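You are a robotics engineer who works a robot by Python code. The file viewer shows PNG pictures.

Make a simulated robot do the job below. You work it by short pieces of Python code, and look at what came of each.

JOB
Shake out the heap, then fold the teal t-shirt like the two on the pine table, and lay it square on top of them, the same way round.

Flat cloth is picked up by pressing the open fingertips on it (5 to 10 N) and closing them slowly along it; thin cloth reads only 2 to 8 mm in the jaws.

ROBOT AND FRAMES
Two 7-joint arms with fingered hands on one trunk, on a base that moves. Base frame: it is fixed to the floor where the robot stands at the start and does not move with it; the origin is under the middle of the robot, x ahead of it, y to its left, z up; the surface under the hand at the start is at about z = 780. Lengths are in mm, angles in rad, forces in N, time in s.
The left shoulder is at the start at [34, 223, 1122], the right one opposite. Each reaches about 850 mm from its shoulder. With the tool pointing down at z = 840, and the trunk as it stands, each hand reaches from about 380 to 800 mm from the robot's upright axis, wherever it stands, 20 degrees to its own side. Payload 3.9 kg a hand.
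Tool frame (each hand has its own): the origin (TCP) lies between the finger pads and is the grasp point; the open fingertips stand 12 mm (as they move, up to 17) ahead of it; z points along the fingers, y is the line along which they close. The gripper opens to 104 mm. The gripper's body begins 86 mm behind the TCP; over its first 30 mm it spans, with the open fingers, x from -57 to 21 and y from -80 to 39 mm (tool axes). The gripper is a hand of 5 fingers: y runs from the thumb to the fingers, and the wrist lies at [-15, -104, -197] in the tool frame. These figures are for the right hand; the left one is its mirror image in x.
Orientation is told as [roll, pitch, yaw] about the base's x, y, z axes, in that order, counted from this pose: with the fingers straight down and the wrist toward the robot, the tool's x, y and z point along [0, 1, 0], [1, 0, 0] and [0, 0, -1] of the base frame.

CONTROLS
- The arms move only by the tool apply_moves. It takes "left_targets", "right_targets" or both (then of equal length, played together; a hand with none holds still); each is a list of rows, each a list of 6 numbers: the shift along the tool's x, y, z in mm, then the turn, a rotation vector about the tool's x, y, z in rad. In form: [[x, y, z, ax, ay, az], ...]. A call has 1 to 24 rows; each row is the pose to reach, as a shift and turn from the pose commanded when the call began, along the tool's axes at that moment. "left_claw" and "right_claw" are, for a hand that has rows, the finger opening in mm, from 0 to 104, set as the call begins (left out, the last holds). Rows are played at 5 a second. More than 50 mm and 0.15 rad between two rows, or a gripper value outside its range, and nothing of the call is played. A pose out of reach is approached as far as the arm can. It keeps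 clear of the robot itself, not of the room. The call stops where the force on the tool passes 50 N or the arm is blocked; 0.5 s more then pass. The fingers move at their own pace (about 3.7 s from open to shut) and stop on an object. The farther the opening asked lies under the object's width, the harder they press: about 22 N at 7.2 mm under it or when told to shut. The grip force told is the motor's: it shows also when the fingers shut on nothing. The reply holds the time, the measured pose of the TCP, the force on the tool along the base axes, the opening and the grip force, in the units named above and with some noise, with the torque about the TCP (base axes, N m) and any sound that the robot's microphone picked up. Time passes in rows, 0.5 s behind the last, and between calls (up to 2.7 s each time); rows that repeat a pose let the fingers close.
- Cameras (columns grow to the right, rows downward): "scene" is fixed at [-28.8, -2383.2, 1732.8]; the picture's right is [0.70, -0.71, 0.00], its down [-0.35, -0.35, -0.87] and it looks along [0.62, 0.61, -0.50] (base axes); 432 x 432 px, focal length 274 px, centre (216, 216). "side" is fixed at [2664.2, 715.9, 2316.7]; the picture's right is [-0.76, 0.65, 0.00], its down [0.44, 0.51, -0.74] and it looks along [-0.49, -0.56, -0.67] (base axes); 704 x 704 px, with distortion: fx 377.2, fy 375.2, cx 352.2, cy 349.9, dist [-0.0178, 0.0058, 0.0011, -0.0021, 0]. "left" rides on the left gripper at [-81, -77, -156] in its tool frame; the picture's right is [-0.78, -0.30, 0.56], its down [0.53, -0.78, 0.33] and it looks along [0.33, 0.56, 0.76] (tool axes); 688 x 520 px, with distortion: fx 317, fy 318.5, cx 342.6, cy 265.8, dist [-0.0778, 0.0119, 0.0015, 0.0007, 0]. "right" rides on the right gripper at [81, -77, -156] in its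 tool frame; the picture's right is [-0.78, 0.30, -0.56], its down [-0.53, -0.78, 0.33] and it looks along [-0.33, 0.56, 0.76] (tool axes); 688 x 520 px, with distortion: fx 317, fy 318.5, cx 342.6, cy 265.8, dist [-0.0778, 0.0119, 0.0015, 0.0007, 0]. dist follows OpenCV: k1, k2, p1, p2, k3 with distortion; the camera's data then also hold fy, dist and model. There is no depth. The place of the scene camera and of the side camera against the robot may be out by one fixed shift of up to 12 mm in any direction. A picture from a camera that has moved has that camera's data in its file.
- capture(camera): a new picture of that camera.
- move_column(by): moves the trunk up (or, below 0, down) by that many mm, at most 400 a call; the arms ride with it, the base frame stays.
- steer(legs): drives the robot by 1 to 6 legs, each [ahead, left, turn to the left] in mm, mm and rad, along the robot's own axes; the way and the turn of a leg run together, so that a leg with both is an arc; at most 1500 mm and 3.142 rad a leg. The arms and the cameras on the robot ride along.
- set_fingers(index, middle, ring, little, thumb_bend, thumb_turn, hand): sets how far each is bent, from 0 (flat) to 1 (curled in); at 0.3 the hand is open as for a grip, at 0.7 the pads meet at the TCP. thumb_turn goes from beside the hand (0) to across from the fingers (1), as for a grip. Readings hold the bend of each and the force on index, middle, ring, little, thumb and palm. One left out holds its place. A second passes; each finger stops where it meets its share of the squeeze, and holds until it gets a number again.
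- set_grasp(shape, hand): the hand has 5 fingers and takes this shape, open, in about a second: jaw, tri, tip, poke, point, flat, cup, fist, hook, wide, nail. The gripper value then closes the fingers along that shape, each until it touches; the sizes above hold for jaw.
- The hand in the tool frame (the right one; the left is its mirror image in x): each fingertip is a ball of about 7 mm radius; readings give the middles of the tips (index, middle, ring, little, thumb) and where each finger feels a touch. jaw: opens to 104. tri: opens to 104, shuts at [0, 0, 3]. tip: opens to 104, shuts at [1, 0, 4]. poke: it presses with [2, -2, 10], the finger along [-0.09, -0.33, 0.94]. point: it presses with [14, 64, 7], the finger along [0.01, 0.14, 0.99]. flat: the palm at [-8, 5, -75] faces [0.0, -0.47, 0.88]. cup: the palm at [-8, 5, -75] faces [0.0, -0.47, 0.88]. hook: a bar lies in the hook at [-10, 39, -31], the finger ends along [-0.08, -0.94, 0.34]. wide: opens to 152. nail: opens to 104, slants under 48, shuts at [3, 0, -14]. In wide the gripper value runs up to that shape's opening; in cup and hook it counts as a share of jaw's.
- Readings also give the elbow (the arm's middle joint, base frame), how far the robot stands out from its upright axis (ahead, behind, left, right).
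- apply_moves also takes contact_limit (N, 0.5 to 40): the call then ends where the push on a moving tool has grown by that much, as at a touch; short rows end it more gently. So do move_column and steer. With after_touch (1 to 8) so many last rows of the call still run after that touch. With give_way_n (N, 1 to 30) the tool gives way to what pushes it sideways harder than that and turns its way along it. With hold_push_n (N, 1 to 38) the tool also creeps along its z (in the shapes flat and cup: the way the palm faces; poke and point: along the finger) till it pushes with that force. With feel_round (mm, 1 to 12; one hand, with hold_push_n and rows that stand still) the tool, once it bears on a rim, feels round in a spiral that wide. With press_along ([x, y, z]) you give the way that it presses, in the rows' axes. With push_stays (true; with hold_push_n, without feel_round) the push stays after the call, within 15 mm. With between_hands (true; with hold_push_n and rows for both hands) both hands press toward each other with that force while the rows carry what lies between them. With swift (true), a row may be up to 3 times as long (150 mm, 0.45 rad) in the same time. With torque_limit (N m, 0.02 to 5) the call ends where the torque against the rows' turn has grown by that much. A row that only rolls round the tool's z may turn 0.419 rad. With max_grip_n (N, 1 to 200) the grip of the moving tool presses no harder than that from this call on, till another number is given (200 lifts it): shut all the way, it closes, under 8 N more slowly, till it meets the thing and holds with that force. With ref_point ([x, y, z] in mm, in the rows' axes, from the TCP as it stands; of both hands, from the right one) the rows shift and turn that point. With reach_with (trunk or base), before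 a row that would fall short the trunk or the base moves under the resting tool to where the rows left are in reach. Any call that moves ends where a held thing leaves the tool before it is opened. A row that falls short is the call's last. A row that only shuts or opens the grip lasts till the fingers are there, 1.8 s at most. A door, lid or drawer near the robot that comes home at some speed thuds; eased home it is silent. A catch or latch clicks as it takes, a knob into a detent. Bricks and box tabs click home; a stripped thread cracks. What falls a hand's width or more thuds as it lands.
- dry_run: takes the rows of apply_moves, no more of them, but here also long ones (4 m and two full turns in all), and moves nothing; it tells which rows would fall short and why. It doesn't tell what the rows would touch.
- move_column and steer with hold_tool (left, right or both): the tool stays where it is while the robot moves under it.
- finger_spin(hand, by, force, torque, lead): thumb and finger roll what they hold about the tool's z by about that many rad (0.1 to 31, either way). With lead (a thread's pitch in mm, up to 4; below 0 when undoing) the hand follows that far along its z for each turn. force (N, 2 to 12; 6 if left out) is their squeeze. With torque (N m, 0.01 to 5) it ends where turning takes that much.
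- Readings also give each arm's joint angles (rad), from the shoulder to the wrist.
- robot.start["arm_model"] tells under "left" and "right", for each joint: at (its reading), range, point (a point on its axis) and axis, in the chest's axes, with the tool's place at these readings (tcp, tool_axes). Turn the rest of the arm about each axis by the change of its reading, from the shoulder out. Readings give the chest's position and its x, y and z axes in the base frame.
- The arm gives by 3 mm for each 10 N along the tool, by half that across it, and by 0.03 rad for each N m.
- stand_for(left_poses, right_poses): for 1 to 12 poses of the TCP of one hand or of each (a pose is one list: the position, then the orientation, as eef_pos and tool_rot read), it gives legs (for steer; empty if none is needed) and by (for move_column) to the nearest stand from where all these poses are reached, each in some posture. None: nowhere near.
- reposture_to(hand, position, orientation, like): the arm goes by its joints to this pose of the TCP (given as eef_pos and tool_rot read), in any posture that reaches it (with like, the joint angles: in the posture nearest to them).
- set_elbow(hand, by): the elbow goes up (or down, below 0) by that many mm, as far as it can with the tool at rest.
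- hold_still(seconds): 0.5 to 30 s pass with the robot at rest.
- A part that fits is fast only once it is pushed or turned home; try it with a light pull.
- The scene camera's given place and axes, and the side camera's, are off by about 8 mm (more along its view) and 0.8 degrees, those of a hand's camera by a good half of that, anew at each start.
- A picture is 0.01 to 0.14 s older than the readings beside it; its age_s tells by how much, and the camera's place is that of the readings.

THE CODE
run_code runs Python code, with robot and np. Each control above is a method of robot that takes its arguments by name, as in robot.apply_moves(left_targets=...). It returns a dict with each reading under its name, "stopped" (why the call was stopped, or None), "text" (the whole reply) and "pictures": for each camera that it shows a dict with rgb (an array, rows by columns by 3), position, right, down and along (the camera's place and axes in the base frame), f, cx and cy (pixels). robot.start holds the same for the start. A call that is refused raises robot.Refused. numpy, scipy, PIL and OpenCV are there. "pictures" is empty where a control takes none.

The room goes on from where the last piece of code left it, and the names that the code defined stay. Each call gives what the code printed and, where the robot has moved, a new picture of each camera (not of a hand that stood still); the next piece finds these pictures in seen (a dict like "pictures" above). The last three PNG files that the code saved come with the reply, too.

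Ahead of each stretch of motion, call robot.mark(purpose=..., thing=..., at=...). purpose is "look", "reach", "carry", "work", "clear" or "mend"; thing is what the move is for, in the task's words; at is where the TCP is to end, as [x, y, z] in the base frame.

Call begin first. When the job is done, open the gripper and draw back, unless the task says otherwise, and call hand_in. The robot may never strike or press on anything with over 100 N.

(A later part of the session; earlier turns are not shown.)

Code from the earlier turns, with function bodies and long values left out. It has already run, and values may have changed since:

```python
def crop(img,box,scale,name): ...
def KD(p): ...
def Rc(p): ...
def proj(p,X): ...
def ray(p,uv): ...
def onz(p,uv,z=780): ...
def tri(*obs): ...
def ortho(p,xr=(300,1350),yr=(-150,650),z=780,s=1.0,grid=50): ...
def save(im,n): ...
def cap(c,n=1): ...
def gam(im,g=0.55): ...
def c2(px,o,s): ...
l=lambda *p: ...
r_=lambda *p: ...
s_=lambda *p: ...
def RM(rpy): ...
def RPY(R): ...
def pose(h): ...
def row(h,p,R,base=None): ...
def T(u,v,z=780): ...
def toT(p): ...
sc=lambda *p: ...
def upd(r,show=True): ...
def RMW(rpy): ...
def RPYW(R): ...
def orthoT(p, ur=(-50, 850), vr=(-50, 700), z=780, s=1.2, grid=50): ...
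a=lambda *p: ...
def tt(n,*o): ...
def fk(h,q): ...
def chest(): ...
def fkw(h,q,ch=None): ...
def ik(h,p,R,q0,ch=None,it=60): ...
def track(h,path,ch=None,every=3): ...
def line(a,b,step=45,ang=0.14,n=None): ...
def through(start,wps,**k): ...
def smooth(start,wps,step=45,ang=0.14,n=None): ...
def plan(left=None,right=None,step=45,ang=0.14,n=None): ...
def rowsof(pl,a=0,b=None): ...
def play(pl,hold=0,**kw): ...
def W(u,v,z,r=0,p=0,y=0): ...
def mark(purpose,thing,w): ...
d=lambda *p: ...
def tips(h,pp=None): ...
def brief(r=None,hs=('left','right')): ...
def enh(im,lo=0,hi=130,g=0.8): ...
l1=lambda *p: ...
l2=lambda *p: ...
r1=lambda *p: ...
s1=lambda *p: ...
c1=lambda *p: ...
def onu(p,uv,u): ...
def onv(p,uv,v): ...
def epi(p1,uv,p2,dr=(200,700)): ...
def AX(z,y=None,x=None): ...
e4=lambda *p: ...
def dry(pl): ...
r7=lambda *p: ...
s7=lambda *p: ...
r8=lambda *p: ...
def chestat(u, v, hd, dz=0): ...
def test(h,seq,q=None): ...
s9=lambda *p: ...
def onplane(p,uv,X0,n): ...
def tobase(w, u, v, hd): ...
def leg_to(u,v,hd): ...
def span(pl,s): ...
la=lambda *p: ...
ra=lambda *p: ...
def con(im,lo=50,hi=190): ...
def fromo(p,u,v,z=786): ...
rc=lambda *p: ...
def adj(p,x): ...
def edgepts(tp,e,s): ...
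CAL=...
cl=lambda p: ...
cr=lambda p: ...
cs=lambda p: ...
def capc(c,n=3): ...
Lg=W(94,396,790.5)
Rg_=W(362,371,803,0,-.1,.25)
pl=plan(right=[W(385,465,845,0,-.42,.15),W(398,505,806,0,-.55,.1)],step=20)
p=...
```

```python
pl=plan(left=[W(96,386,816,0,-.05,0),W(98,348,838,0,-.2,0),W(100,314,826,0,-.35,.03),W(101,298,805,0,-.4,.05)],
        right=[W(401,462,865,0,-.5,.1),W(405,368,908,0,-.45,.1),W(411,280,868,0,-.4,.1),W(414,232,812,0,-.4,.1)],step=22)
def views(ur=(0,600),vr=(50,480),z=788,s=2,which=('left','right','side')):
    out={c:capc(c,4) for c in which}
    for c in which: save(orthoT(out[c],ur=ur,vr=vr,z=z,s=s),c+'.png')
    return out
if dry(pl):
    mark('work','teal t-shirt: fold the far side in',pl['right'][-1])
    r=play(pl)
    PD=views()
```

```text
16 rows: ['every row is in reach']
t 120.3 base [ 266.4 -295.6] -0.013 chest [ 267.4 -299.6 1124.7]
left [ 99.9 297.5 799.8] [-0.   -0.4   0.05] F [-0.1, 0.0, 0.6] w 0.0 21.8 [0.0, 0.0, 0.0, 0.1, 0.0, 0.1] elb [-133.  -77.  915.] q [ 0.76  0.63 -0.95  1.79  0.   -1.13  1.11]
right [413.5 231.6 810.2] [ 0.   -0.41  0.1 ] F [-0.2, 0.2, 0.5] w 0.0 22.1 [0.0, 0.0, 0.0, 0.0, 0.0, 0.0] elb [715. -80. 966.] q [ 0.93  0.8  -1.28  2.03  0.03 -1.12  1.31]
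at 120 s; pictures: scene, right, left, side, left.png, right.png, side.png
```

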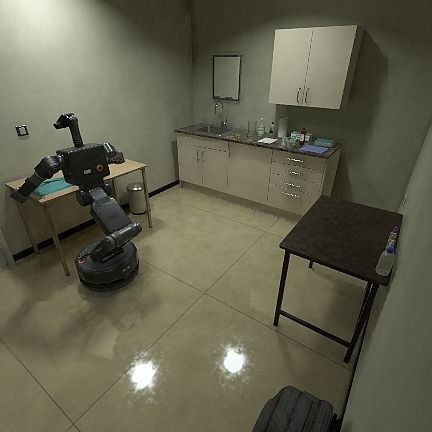

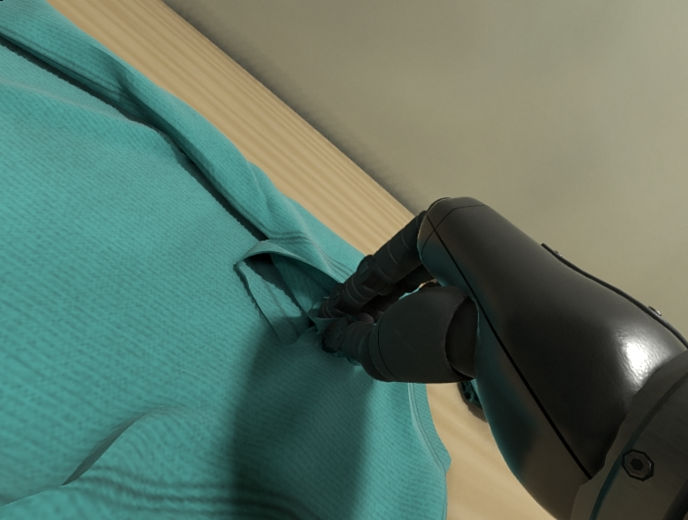

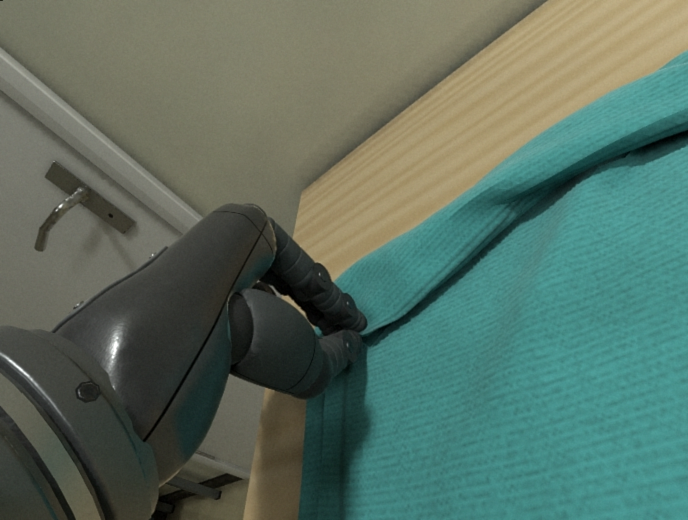

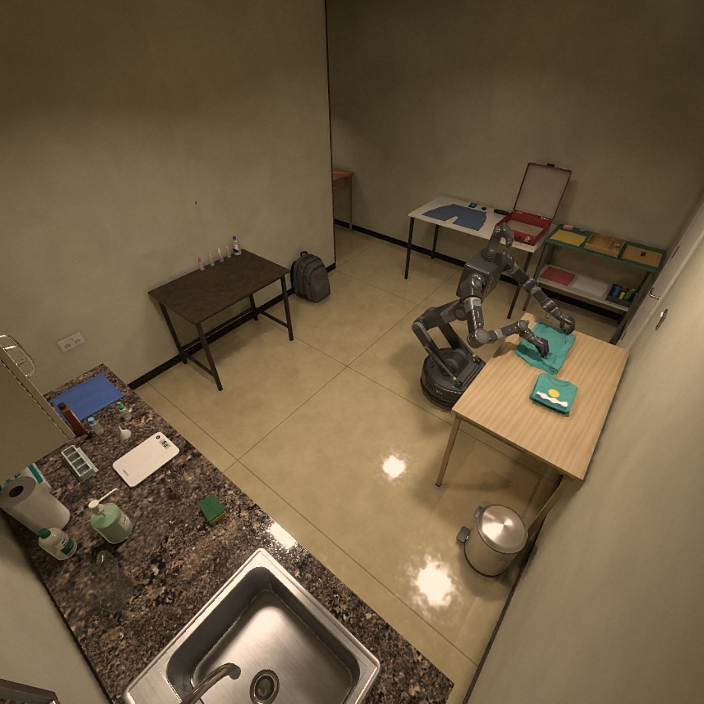

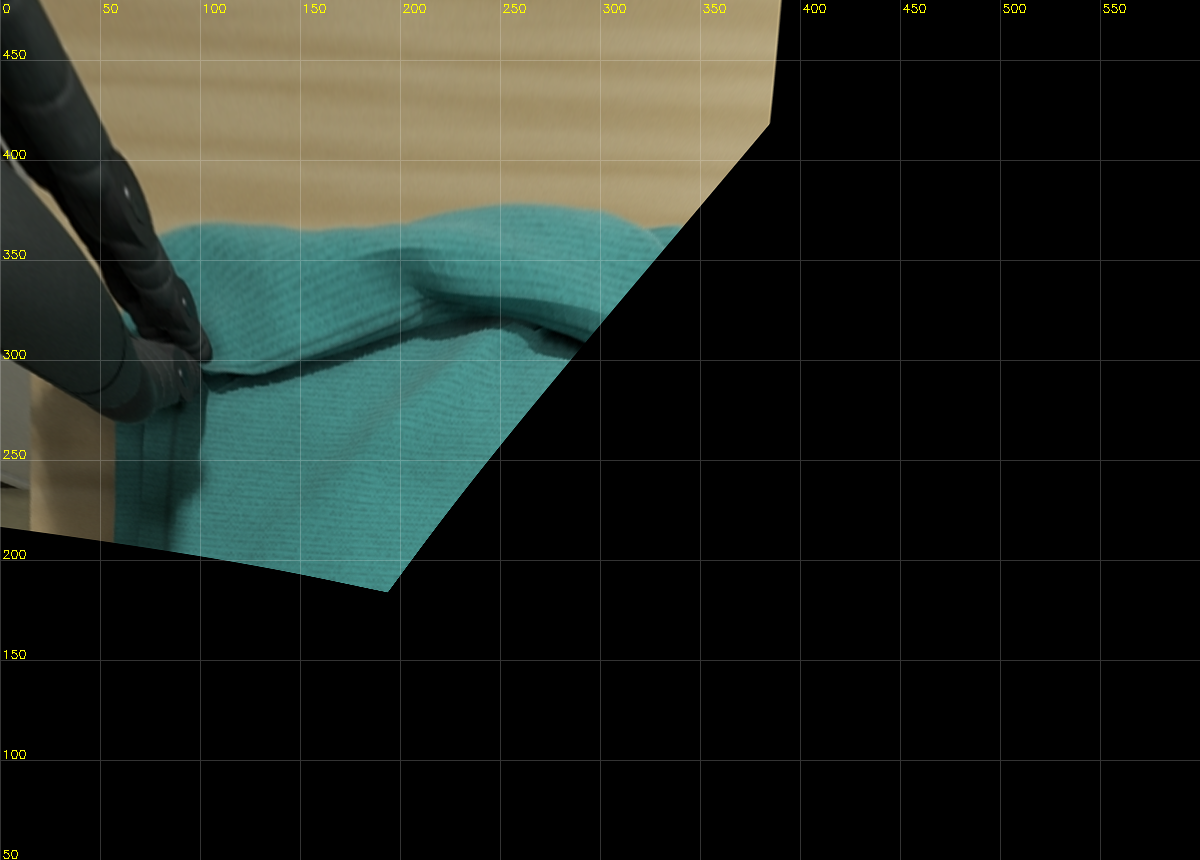

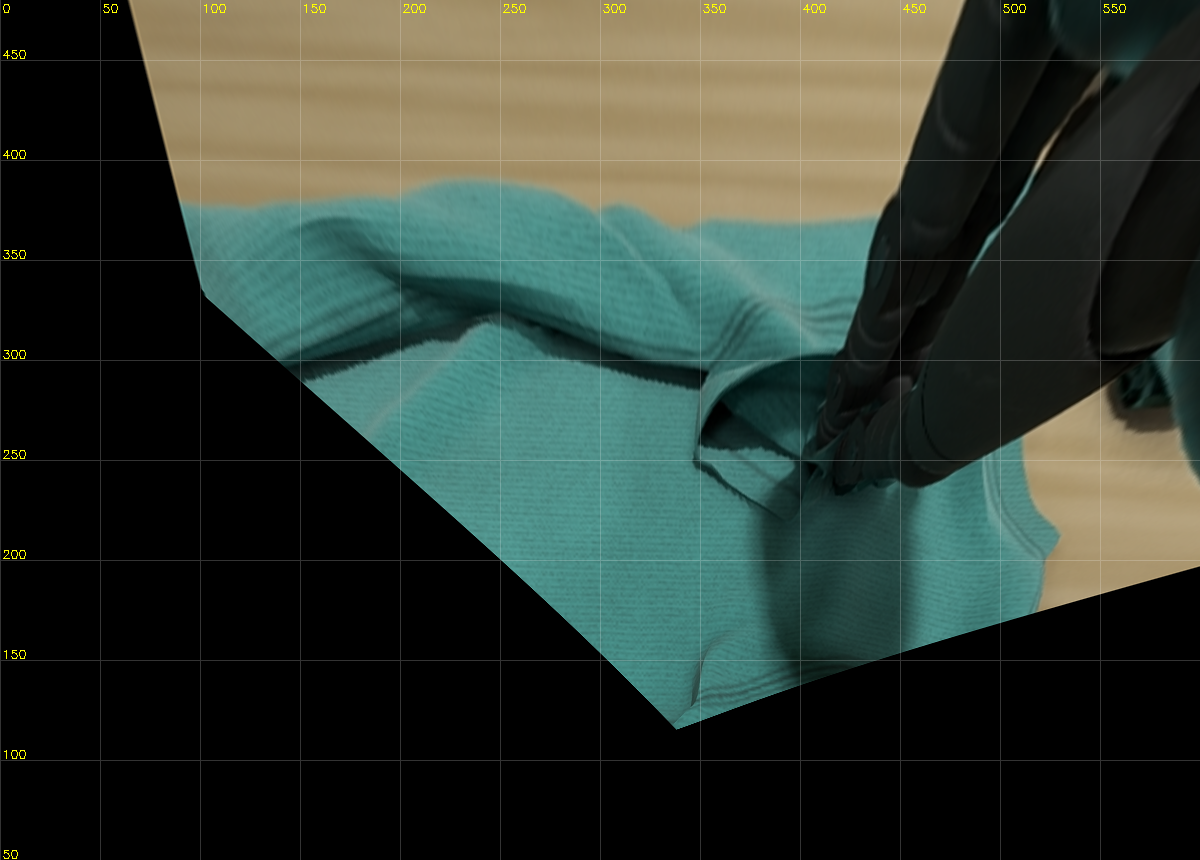

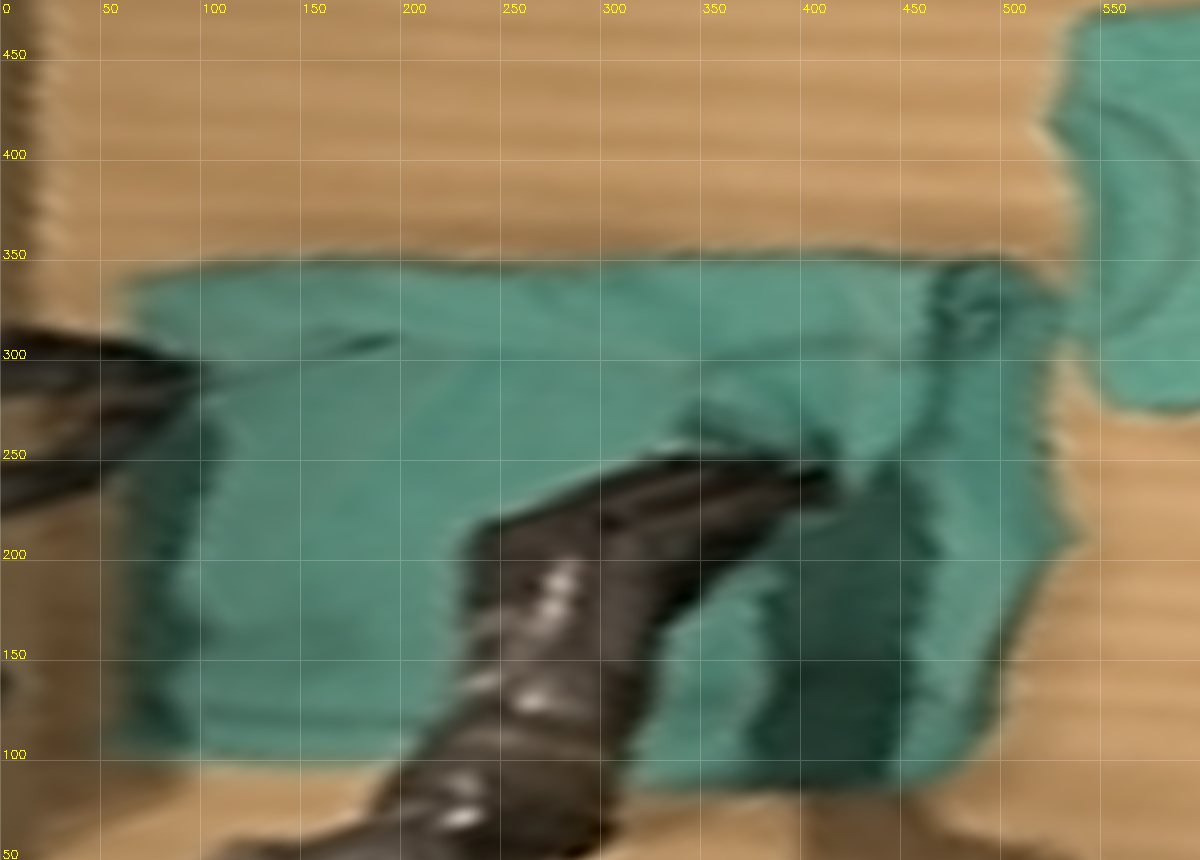

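```python
Lr=W(96,293,802,0,-.4,.05);Rr=W(426,243,808,0,-.4,.15)
r=play(plan(left=[Lr],right=[Rr],n=2))
mark('clear','far side of the teal t-shirt',W(426,225,850))
r=play({'left':[Lr]*3,'right':[Rr]*3},left_claw=32,right_claw=32)
pl=plan(left=[W(96,280,815,0,-.35,.05),W(92,230,880,0,-.2,0),W(85,130,930,0,0,0)],right=[W(426,228,822,0,-.35,.1),W(425,190,880,0,-.2,.05),W(420,110,930,0,0,0)],step=32)
if dry(pl):
    mark('reach','near side of the teal t-shirt',W(400,90,793))
    r=play(pl)
    PE=views()
```

```text
t 121.2 base [ 266.4 -295.6] -0.013 chest [ 267.7 -299.4 1123.8]
left [ 96.2 293.2 801.9] [ 0.   -0.4   0.05] F [0.5, 0.3, 0.0] w 0.0 22.0 [0.1, 0.0, 0.0, 0.1, 0.1, 0.0] elb [-137.  -79.  915.] q [ 0.75  0.64 -0.94  1.82  0.01 -1.13  1.11]
right [427.3 243.3 808.9] [-0.   -0.4   0.15] F [-0.8, 0.1, 0.2] w 0.0 21.2 [0.1, 0.0, 0.0, 0.0, 0.1, 0.0] elb [726. -82. 980.] q [ 0.98  0.85 -1.31  1.99  0.08 -1.    1.28]
t 122.3 base [ 266.4 -295.6] -0.013 chest [ 267.6 -299.3 1123.8]
left [ 95.9 292.6 802. ] [ 0.   -0.4   0.05] F [0.3, 0.6, 0.9] w 32.7 0.1 [0.1, 0.0, 0.0, 0.1, 0.0, 0.0] elb [-138.  -80.  915.] q [ 0.75  0.65 -0.94  1.82  0.   -1.13  1.11]
right [424.9 243.  807.1] [ 0.   -0.4   0.15] F [-0.3, 0.3, 0.3] w 31.6 0.1 [0.1, 0.1, 0.1, 0.0, 0.0, 0.0] elb [724. -82. 978.] q [ 0.97  0.84 -1.31  1.99  0.08 -1.    1.28]
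7 rows: ['every row is in reach']
t 124.3 base [ 266.4 -295.6] -0.013 chest [ 267.1 -300.  1124.3]
left [ 83.2 128.9 929.3] [-0.   -0.   -0.01] F [-0.1, 0.4, -0.3] w 30.5 0.0 [0.0, 0.0, 0.1, 0.0, 0.0, 0.1] elb [-185.  -68.  985.] q [ 0.96  0.83 -0.75  2.34  0.77 -1.8   1.06]
right [420.3 110.1 930.7] [-0. -0.  0.] F [-0.5, 0.5, -0.1] w 31.6 0.1 [0.1, 0.0, 0.0, 0.0, 0.0, 0.1] elb [ 722.  -44. 1042.] q [ 1.27  0.83 -1.12  2.38  0.85 -1.74  1.31]
at 124 s; pictures: scene, right, left, side, left.png, right.png, side.png
```

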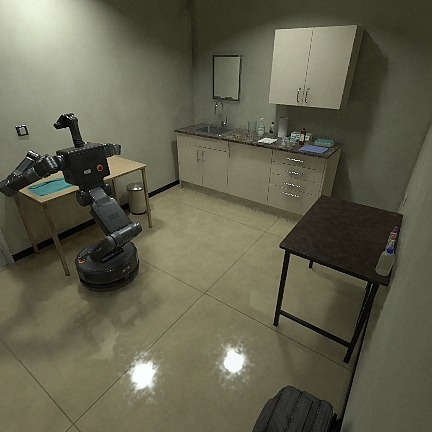

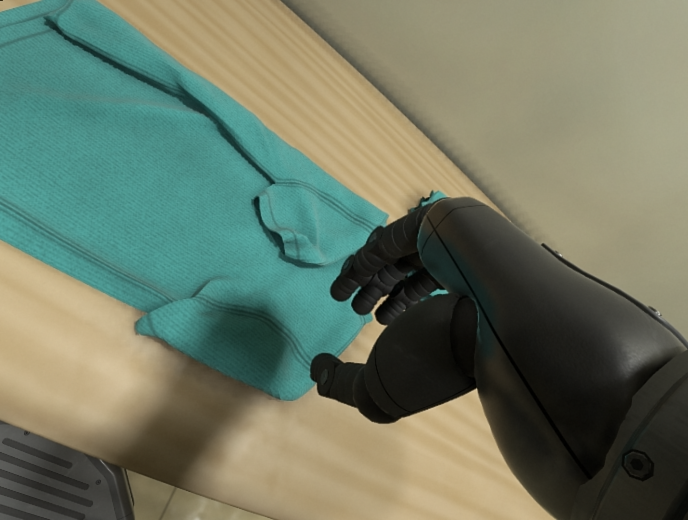

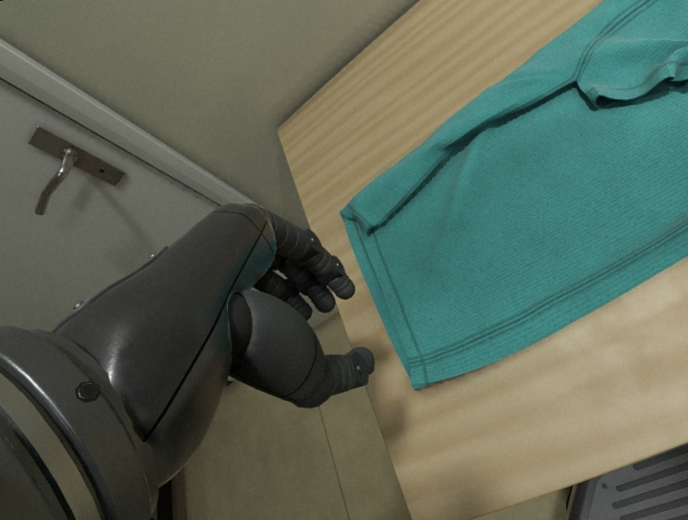

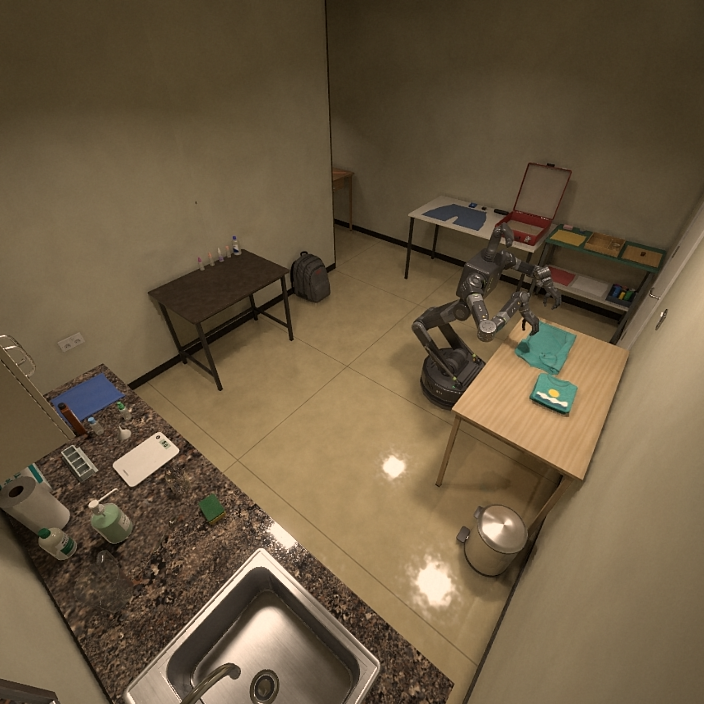

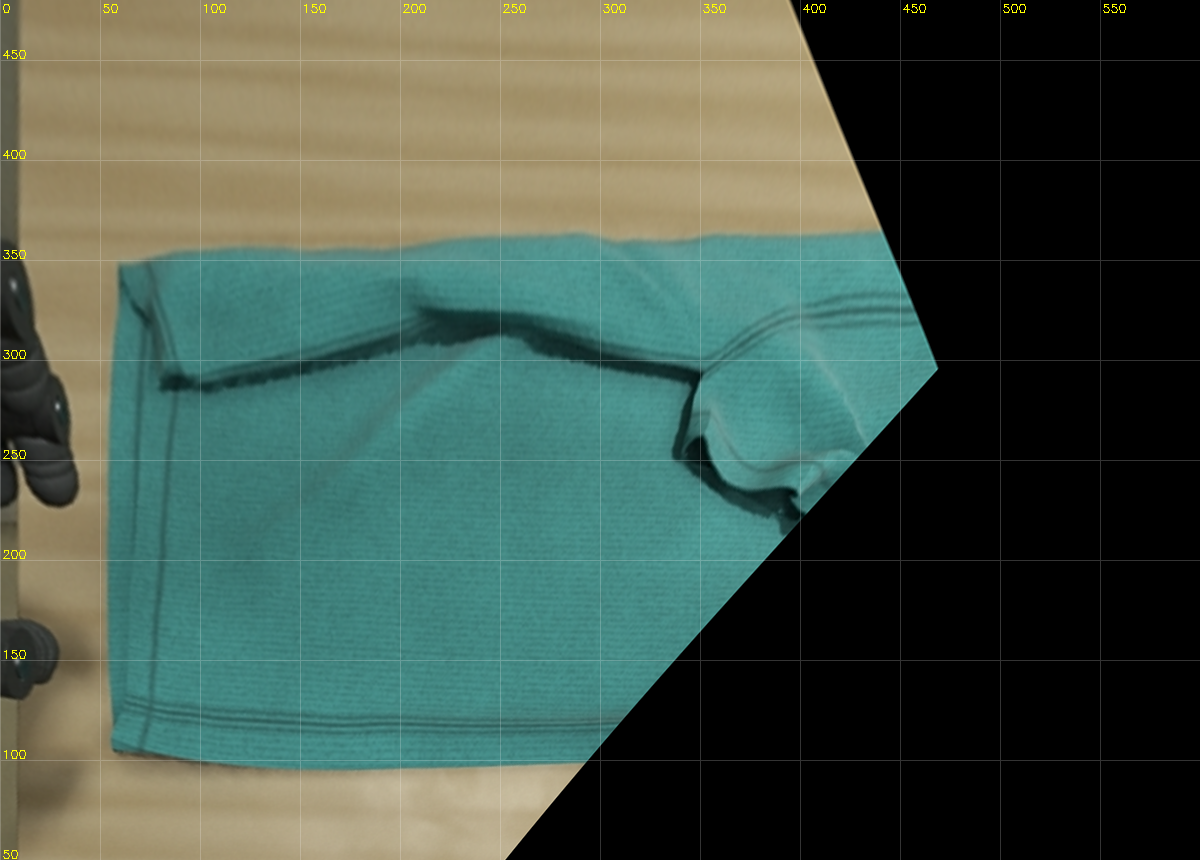

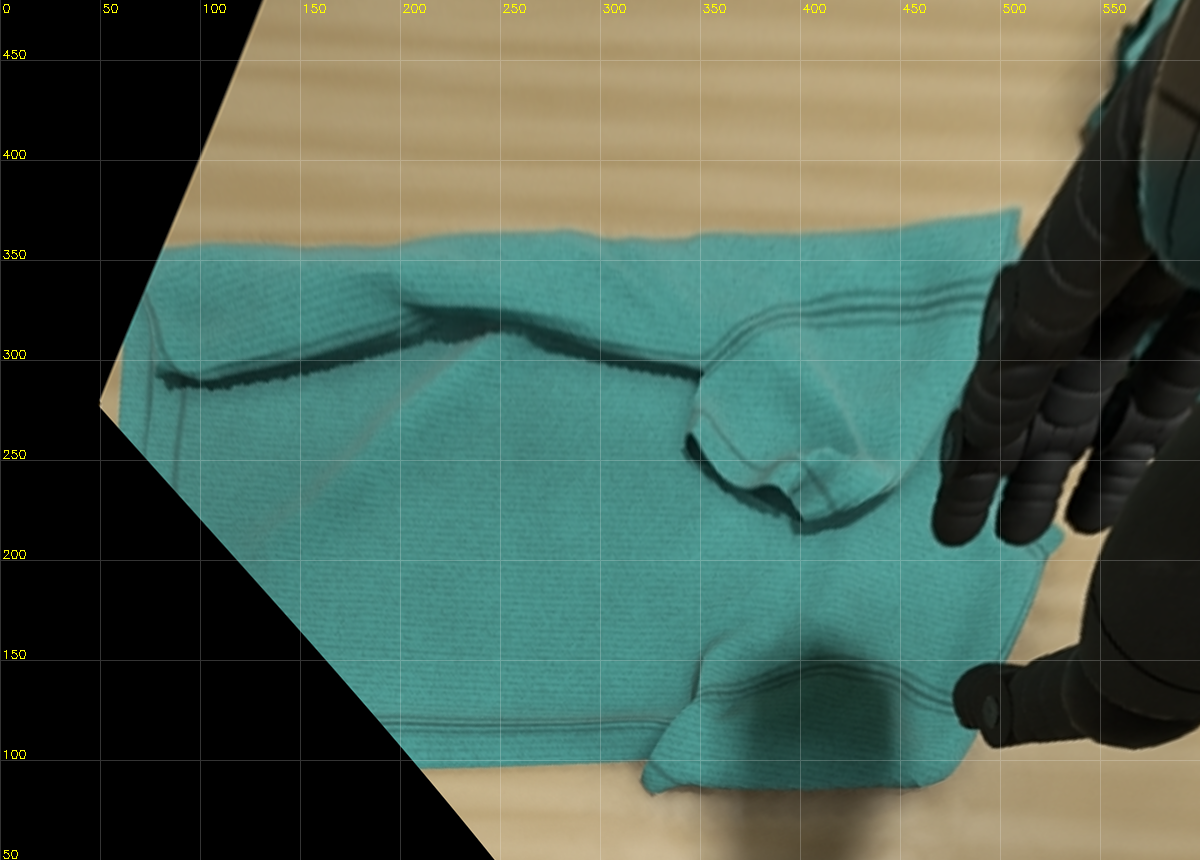

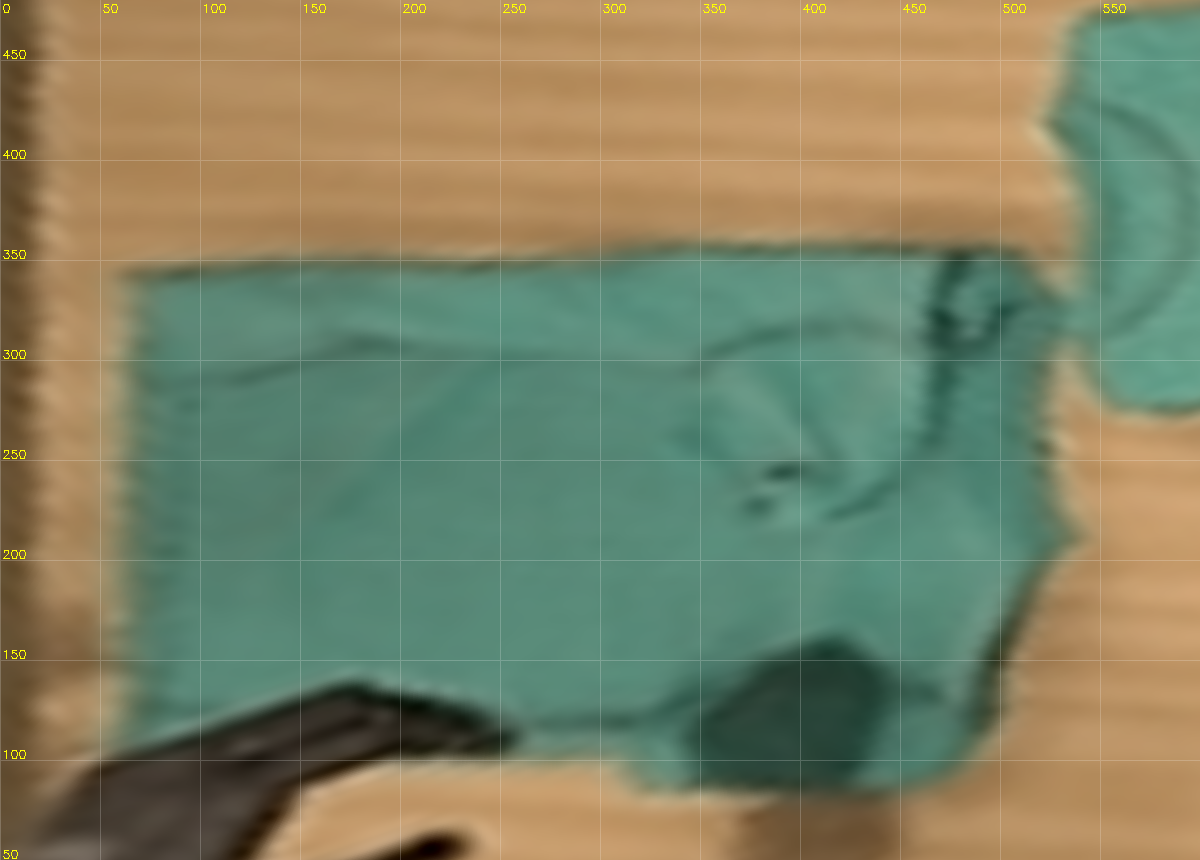

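```python
Lg=W(81,106,791.5);Rg_=W(388,94,792,0,0,0)
pl=plan(left=[W(82,108,830),Lg],right=[W(392,95,830),Rg_],step=28)
pl={h:p[:-1]+line(p[-2],p[-1],n=2) for h,p in pl.items()}
if dry(pl):
    mark('reach','near sleeve and hem corner of the teal t-shirt',Rg_)
    r=play(pl,left_claw=36,right_claw=38)
    r=play({'left':[Lg]*7,'right':[Rg_]*7},left_claw=0,right_claw=0)
    p=capc('right');crop(gam(p['rgb'],.7),(200,200,460,440),4,'r1.png')
    p=capc('left');crop(gam(p['rgb'],.7),(260,220,480,440),4,'l1.png')
```

```text
7 rows: ['every row is in reach']
t 126.2 base [ 266.4 -295.6] -0.013 chest [ 267.2 -301.2 1124.2]
left [ 81.5 106.1 793.4] [-0.   -0.01  0.  ] F [0.7, 0.3, 3.1] w 34.3 0.1 [0.1, 0.0, 0.0, 0.0, 0.1, 0.0] elb [-200. -136.  940.] q [ 0.61  0.9  -0.91  2.31  0.39 -1.49  1.12]
right [388.1  93.7 794.9] [-0. -0.  0.] F [0.8, 0.4, 5.9] w 36.7 0.0 [0.1, 0.0, 0.1, 0.0, 0.2, 0.0] elb [701. -60. 972.] q [ 1.01  0.75 -1.39  2.3   0.4  -1.59  1.43]
t 128.2 base [ 266.4 -295.6] -0.013 chest [ 267.1 -301.  1124.1]
left [ 80.6 107.1 793.2] [ 0. -0.  0.] F [0.8, 0.9, 7.3] w 0.0 22.2 [0.0, 0.0, 0.1, 0.0, 0.0, 0.0] elb [-200. -135.  940.] q [ 0.62  0.89 -0.91  2.31  0.4  -1.49  1.11]
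right [387.4  95.4 795.2] [ 0. -0. -0.] F [-0.4, 2.2, 11.5] w 0.0 15.2 [0.0, 0.0, 0.1, 0.1, 0.0, 0.0] elb [701. -60. 972.] q [ 1.01  0.75 -1.38  2.29  0.4  -1.58  1.42]
at 129 s; pictures: scene, right, left, side, r1.png, l1.png
```

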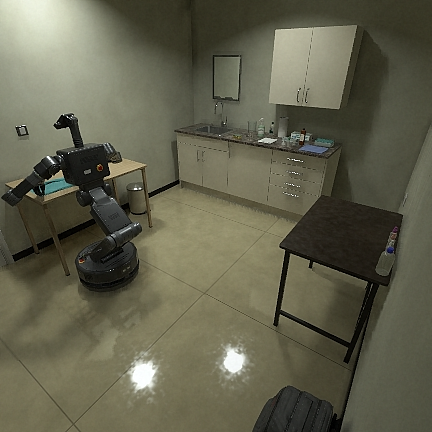

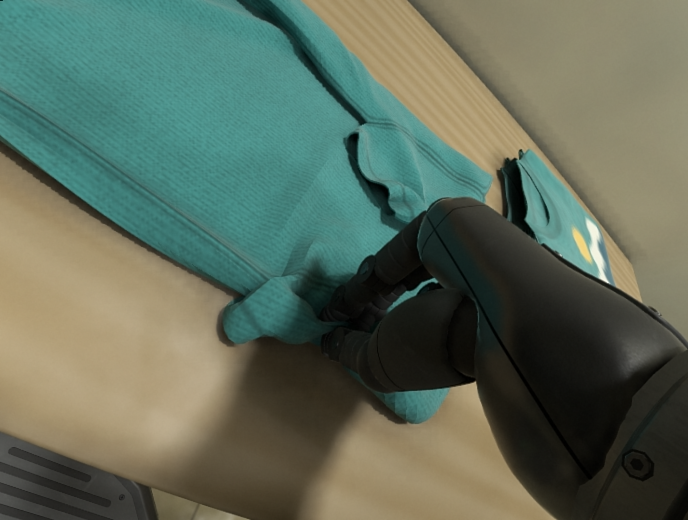

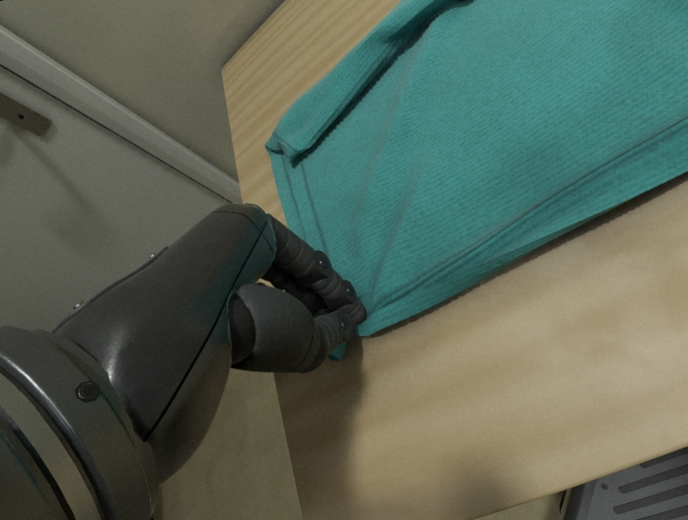

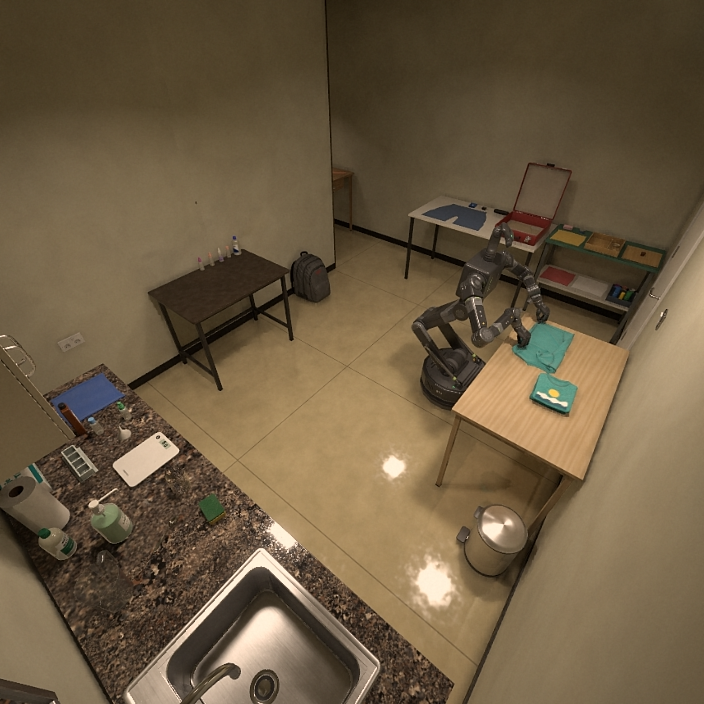

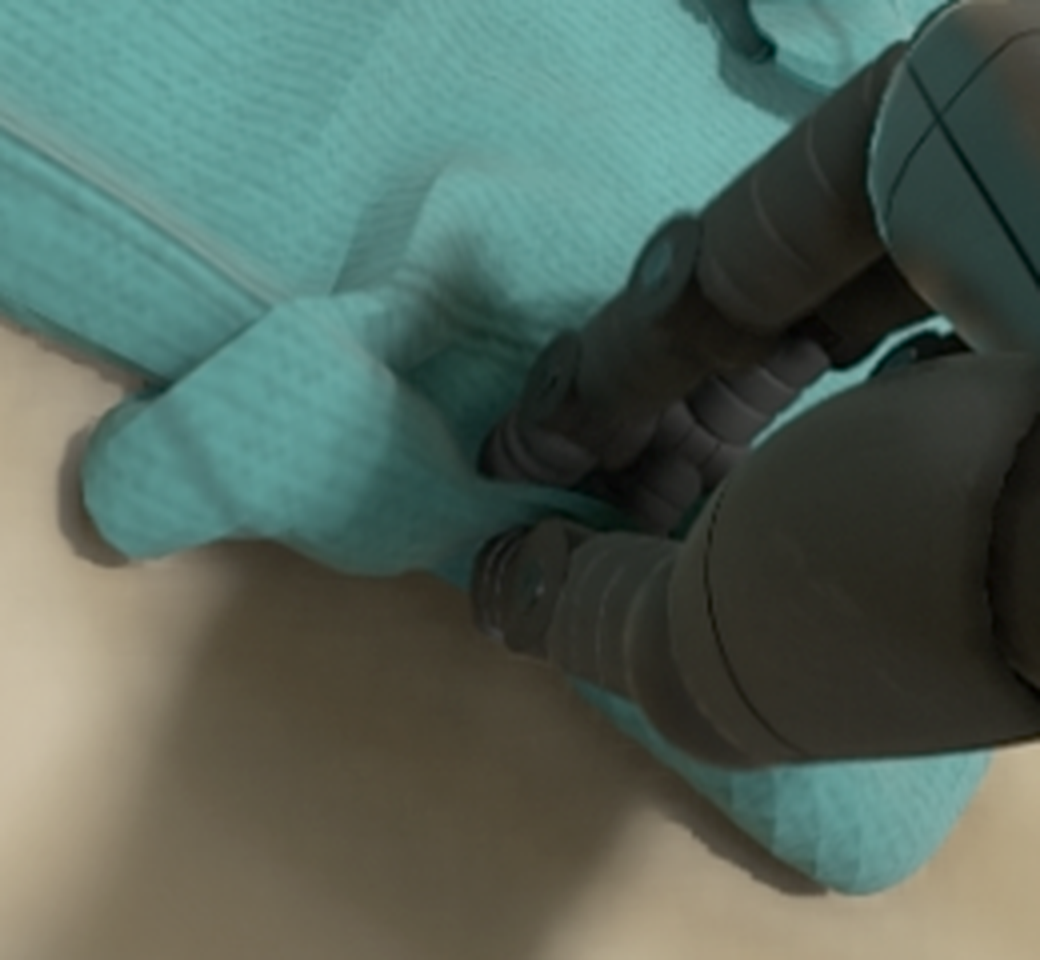

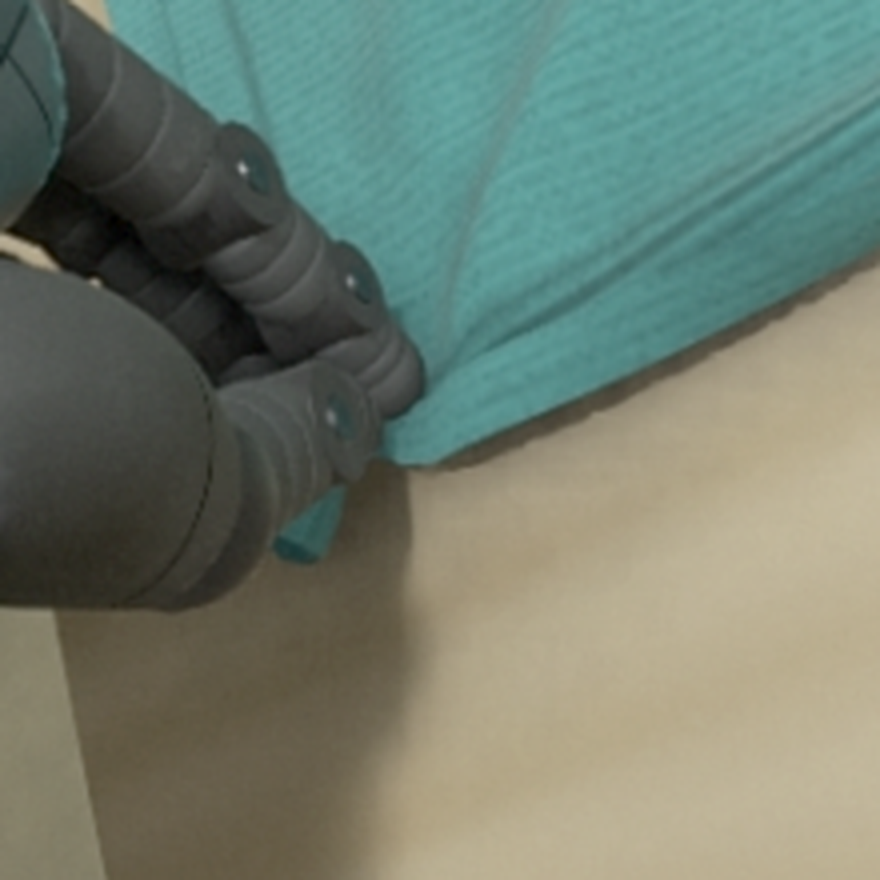

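```python
pl=plan(left=[W(81,114,812,0,0,0),W(81,138,830,0,.1,0)],right=[W(388,106,830,0,.1,0),W(390,140,885,0,.35,0)],step=18)
if dry(pl):
    mark('work','teal t-shirt: fold the near side in',W(384,222,815))
    r=play(pl)
    p=capc('right');crop(gam(p['rgb'],.7),(140,160,460,480),3.2,'r1.png')
    p=cap('side',5);crop(enh(p['rgb'],0,200),(500,310,590,390),11,'s1.png')
```

```text
6 rows: ['every row is in reach']
t 131.2 base [ 266.4 -295.6] -0.013 chest [ 267.  -299.1 1123.5]
left [ 81.5 137.4 826.3] [0.   0.11 0.  ] F [0.0, 0.2, -0.5] w 0.0 22.2 [0.0, 0.1, 0.1, 0.0, 0.0, 0.0] elb [-184.  -94.  953.] q [ 0.8   0.83 -0.87  2.19  0.64 -1.61  1.02]
right [390.7 140.2 878.1] [-0.01  0.36 -0.  ] F [-0.2, 0.4, 0.0] w 0.0 22.0 [0.1, 0.0, 0.0, 0.0, 0.1, 0.0] elb [ 673.   -8. 1026.] q [ 1.27  0.64 -1.17  1.96  1.07 -1.74  1.16]
at 132 s; pictures: scene, right, left, side, r1.png, s1.png
```

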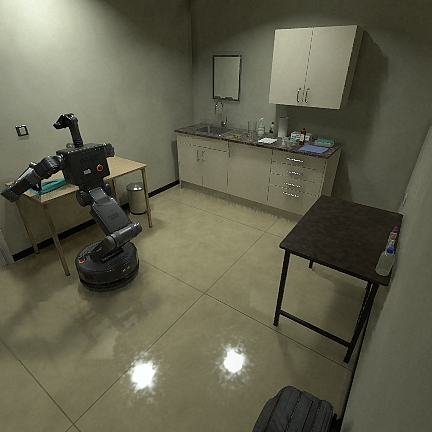

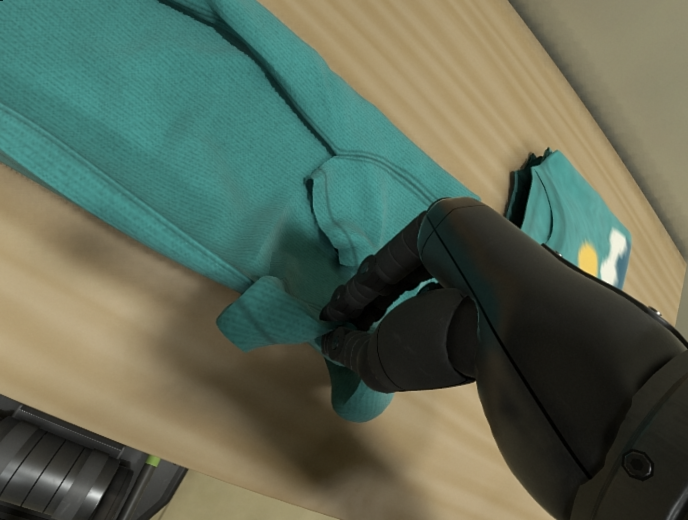

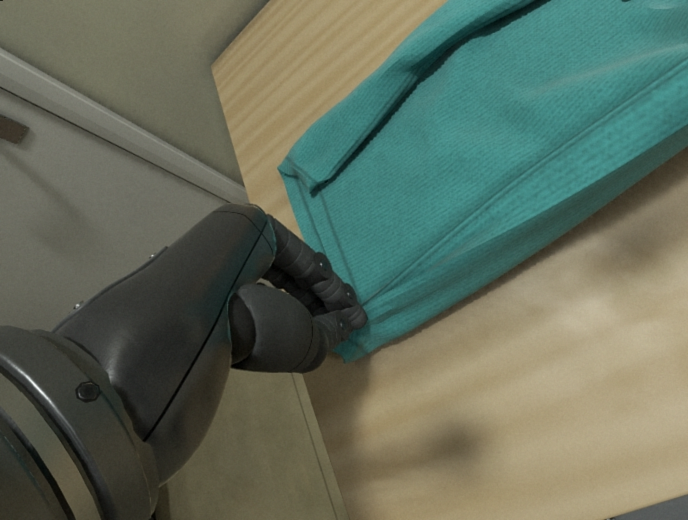

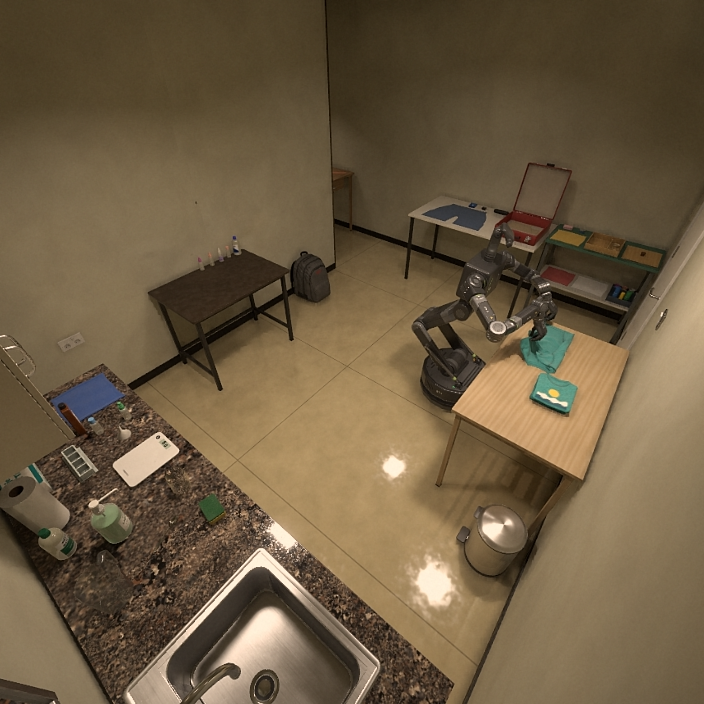

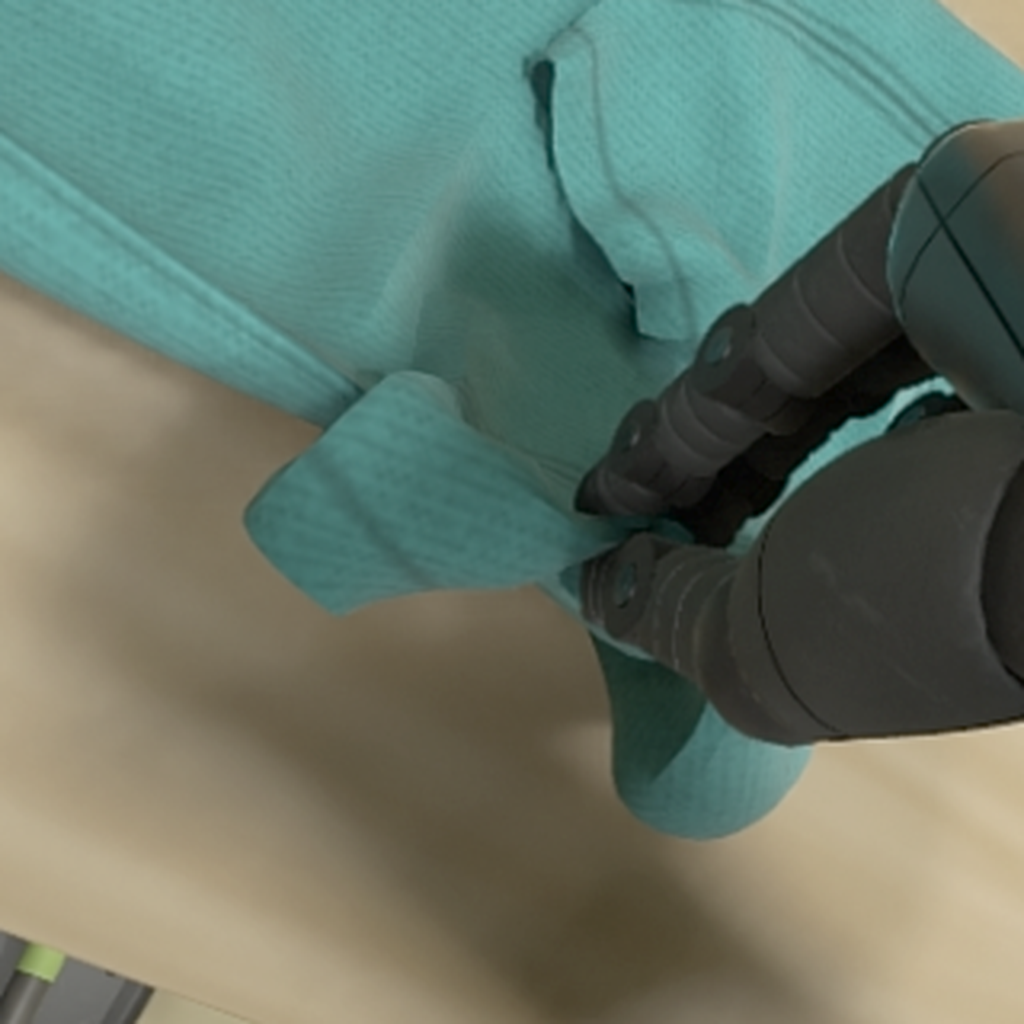

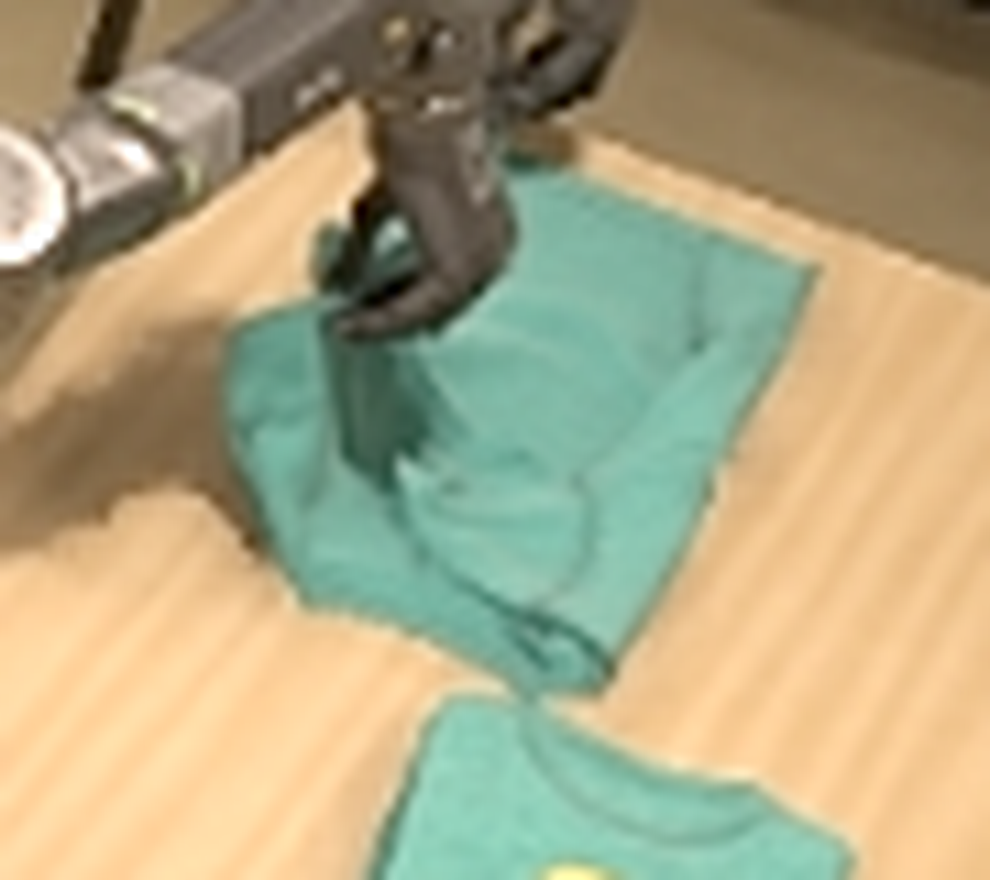

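```python
pl=plan(left=[W(80,168,828,0,.2,0),W(79,193,806,0,.3,0)],right=[W(390,188,862,0,.35,0),W(387,222,818,0,.35,0)],step=17)
if dry(pl):
    r=play(pl)
    PF=views(ur=(0,600),vr=(50,420))
```

```text
7 rows: ['every row is in reach']
t 134.6 base [ 266.4 -295.6] -0.013 chest [ 267.  -298.8 1124.3]
left [ 78.9 193.5 805.3] [-0.   0.3 -0. ] F [0.5, 0.3, -0.3] w 0.0 21.8 [0.0, 0.0, 0.1, 0.0, 0.0, 0.1] elb [-149.  -54.  953.] q [ 0.92  0.68 -0.87  1.82  0.8  -1.61  0.82]
right [387.  221.2 818. ] [0.   0.35 0.  ] F [0.0, 0.5, 0.0] w 0.0 22.3 [0.1, 0.0, 0.0, 0.1, 0.0, 0.0] elb [ 642.    6. 1009.] q [ 1.24  0.53 -1.23  1.6   0.97 -1.53  0.97]
at 135 s; pictures: scene, right, left, side, left.png, right.png, side.png
```

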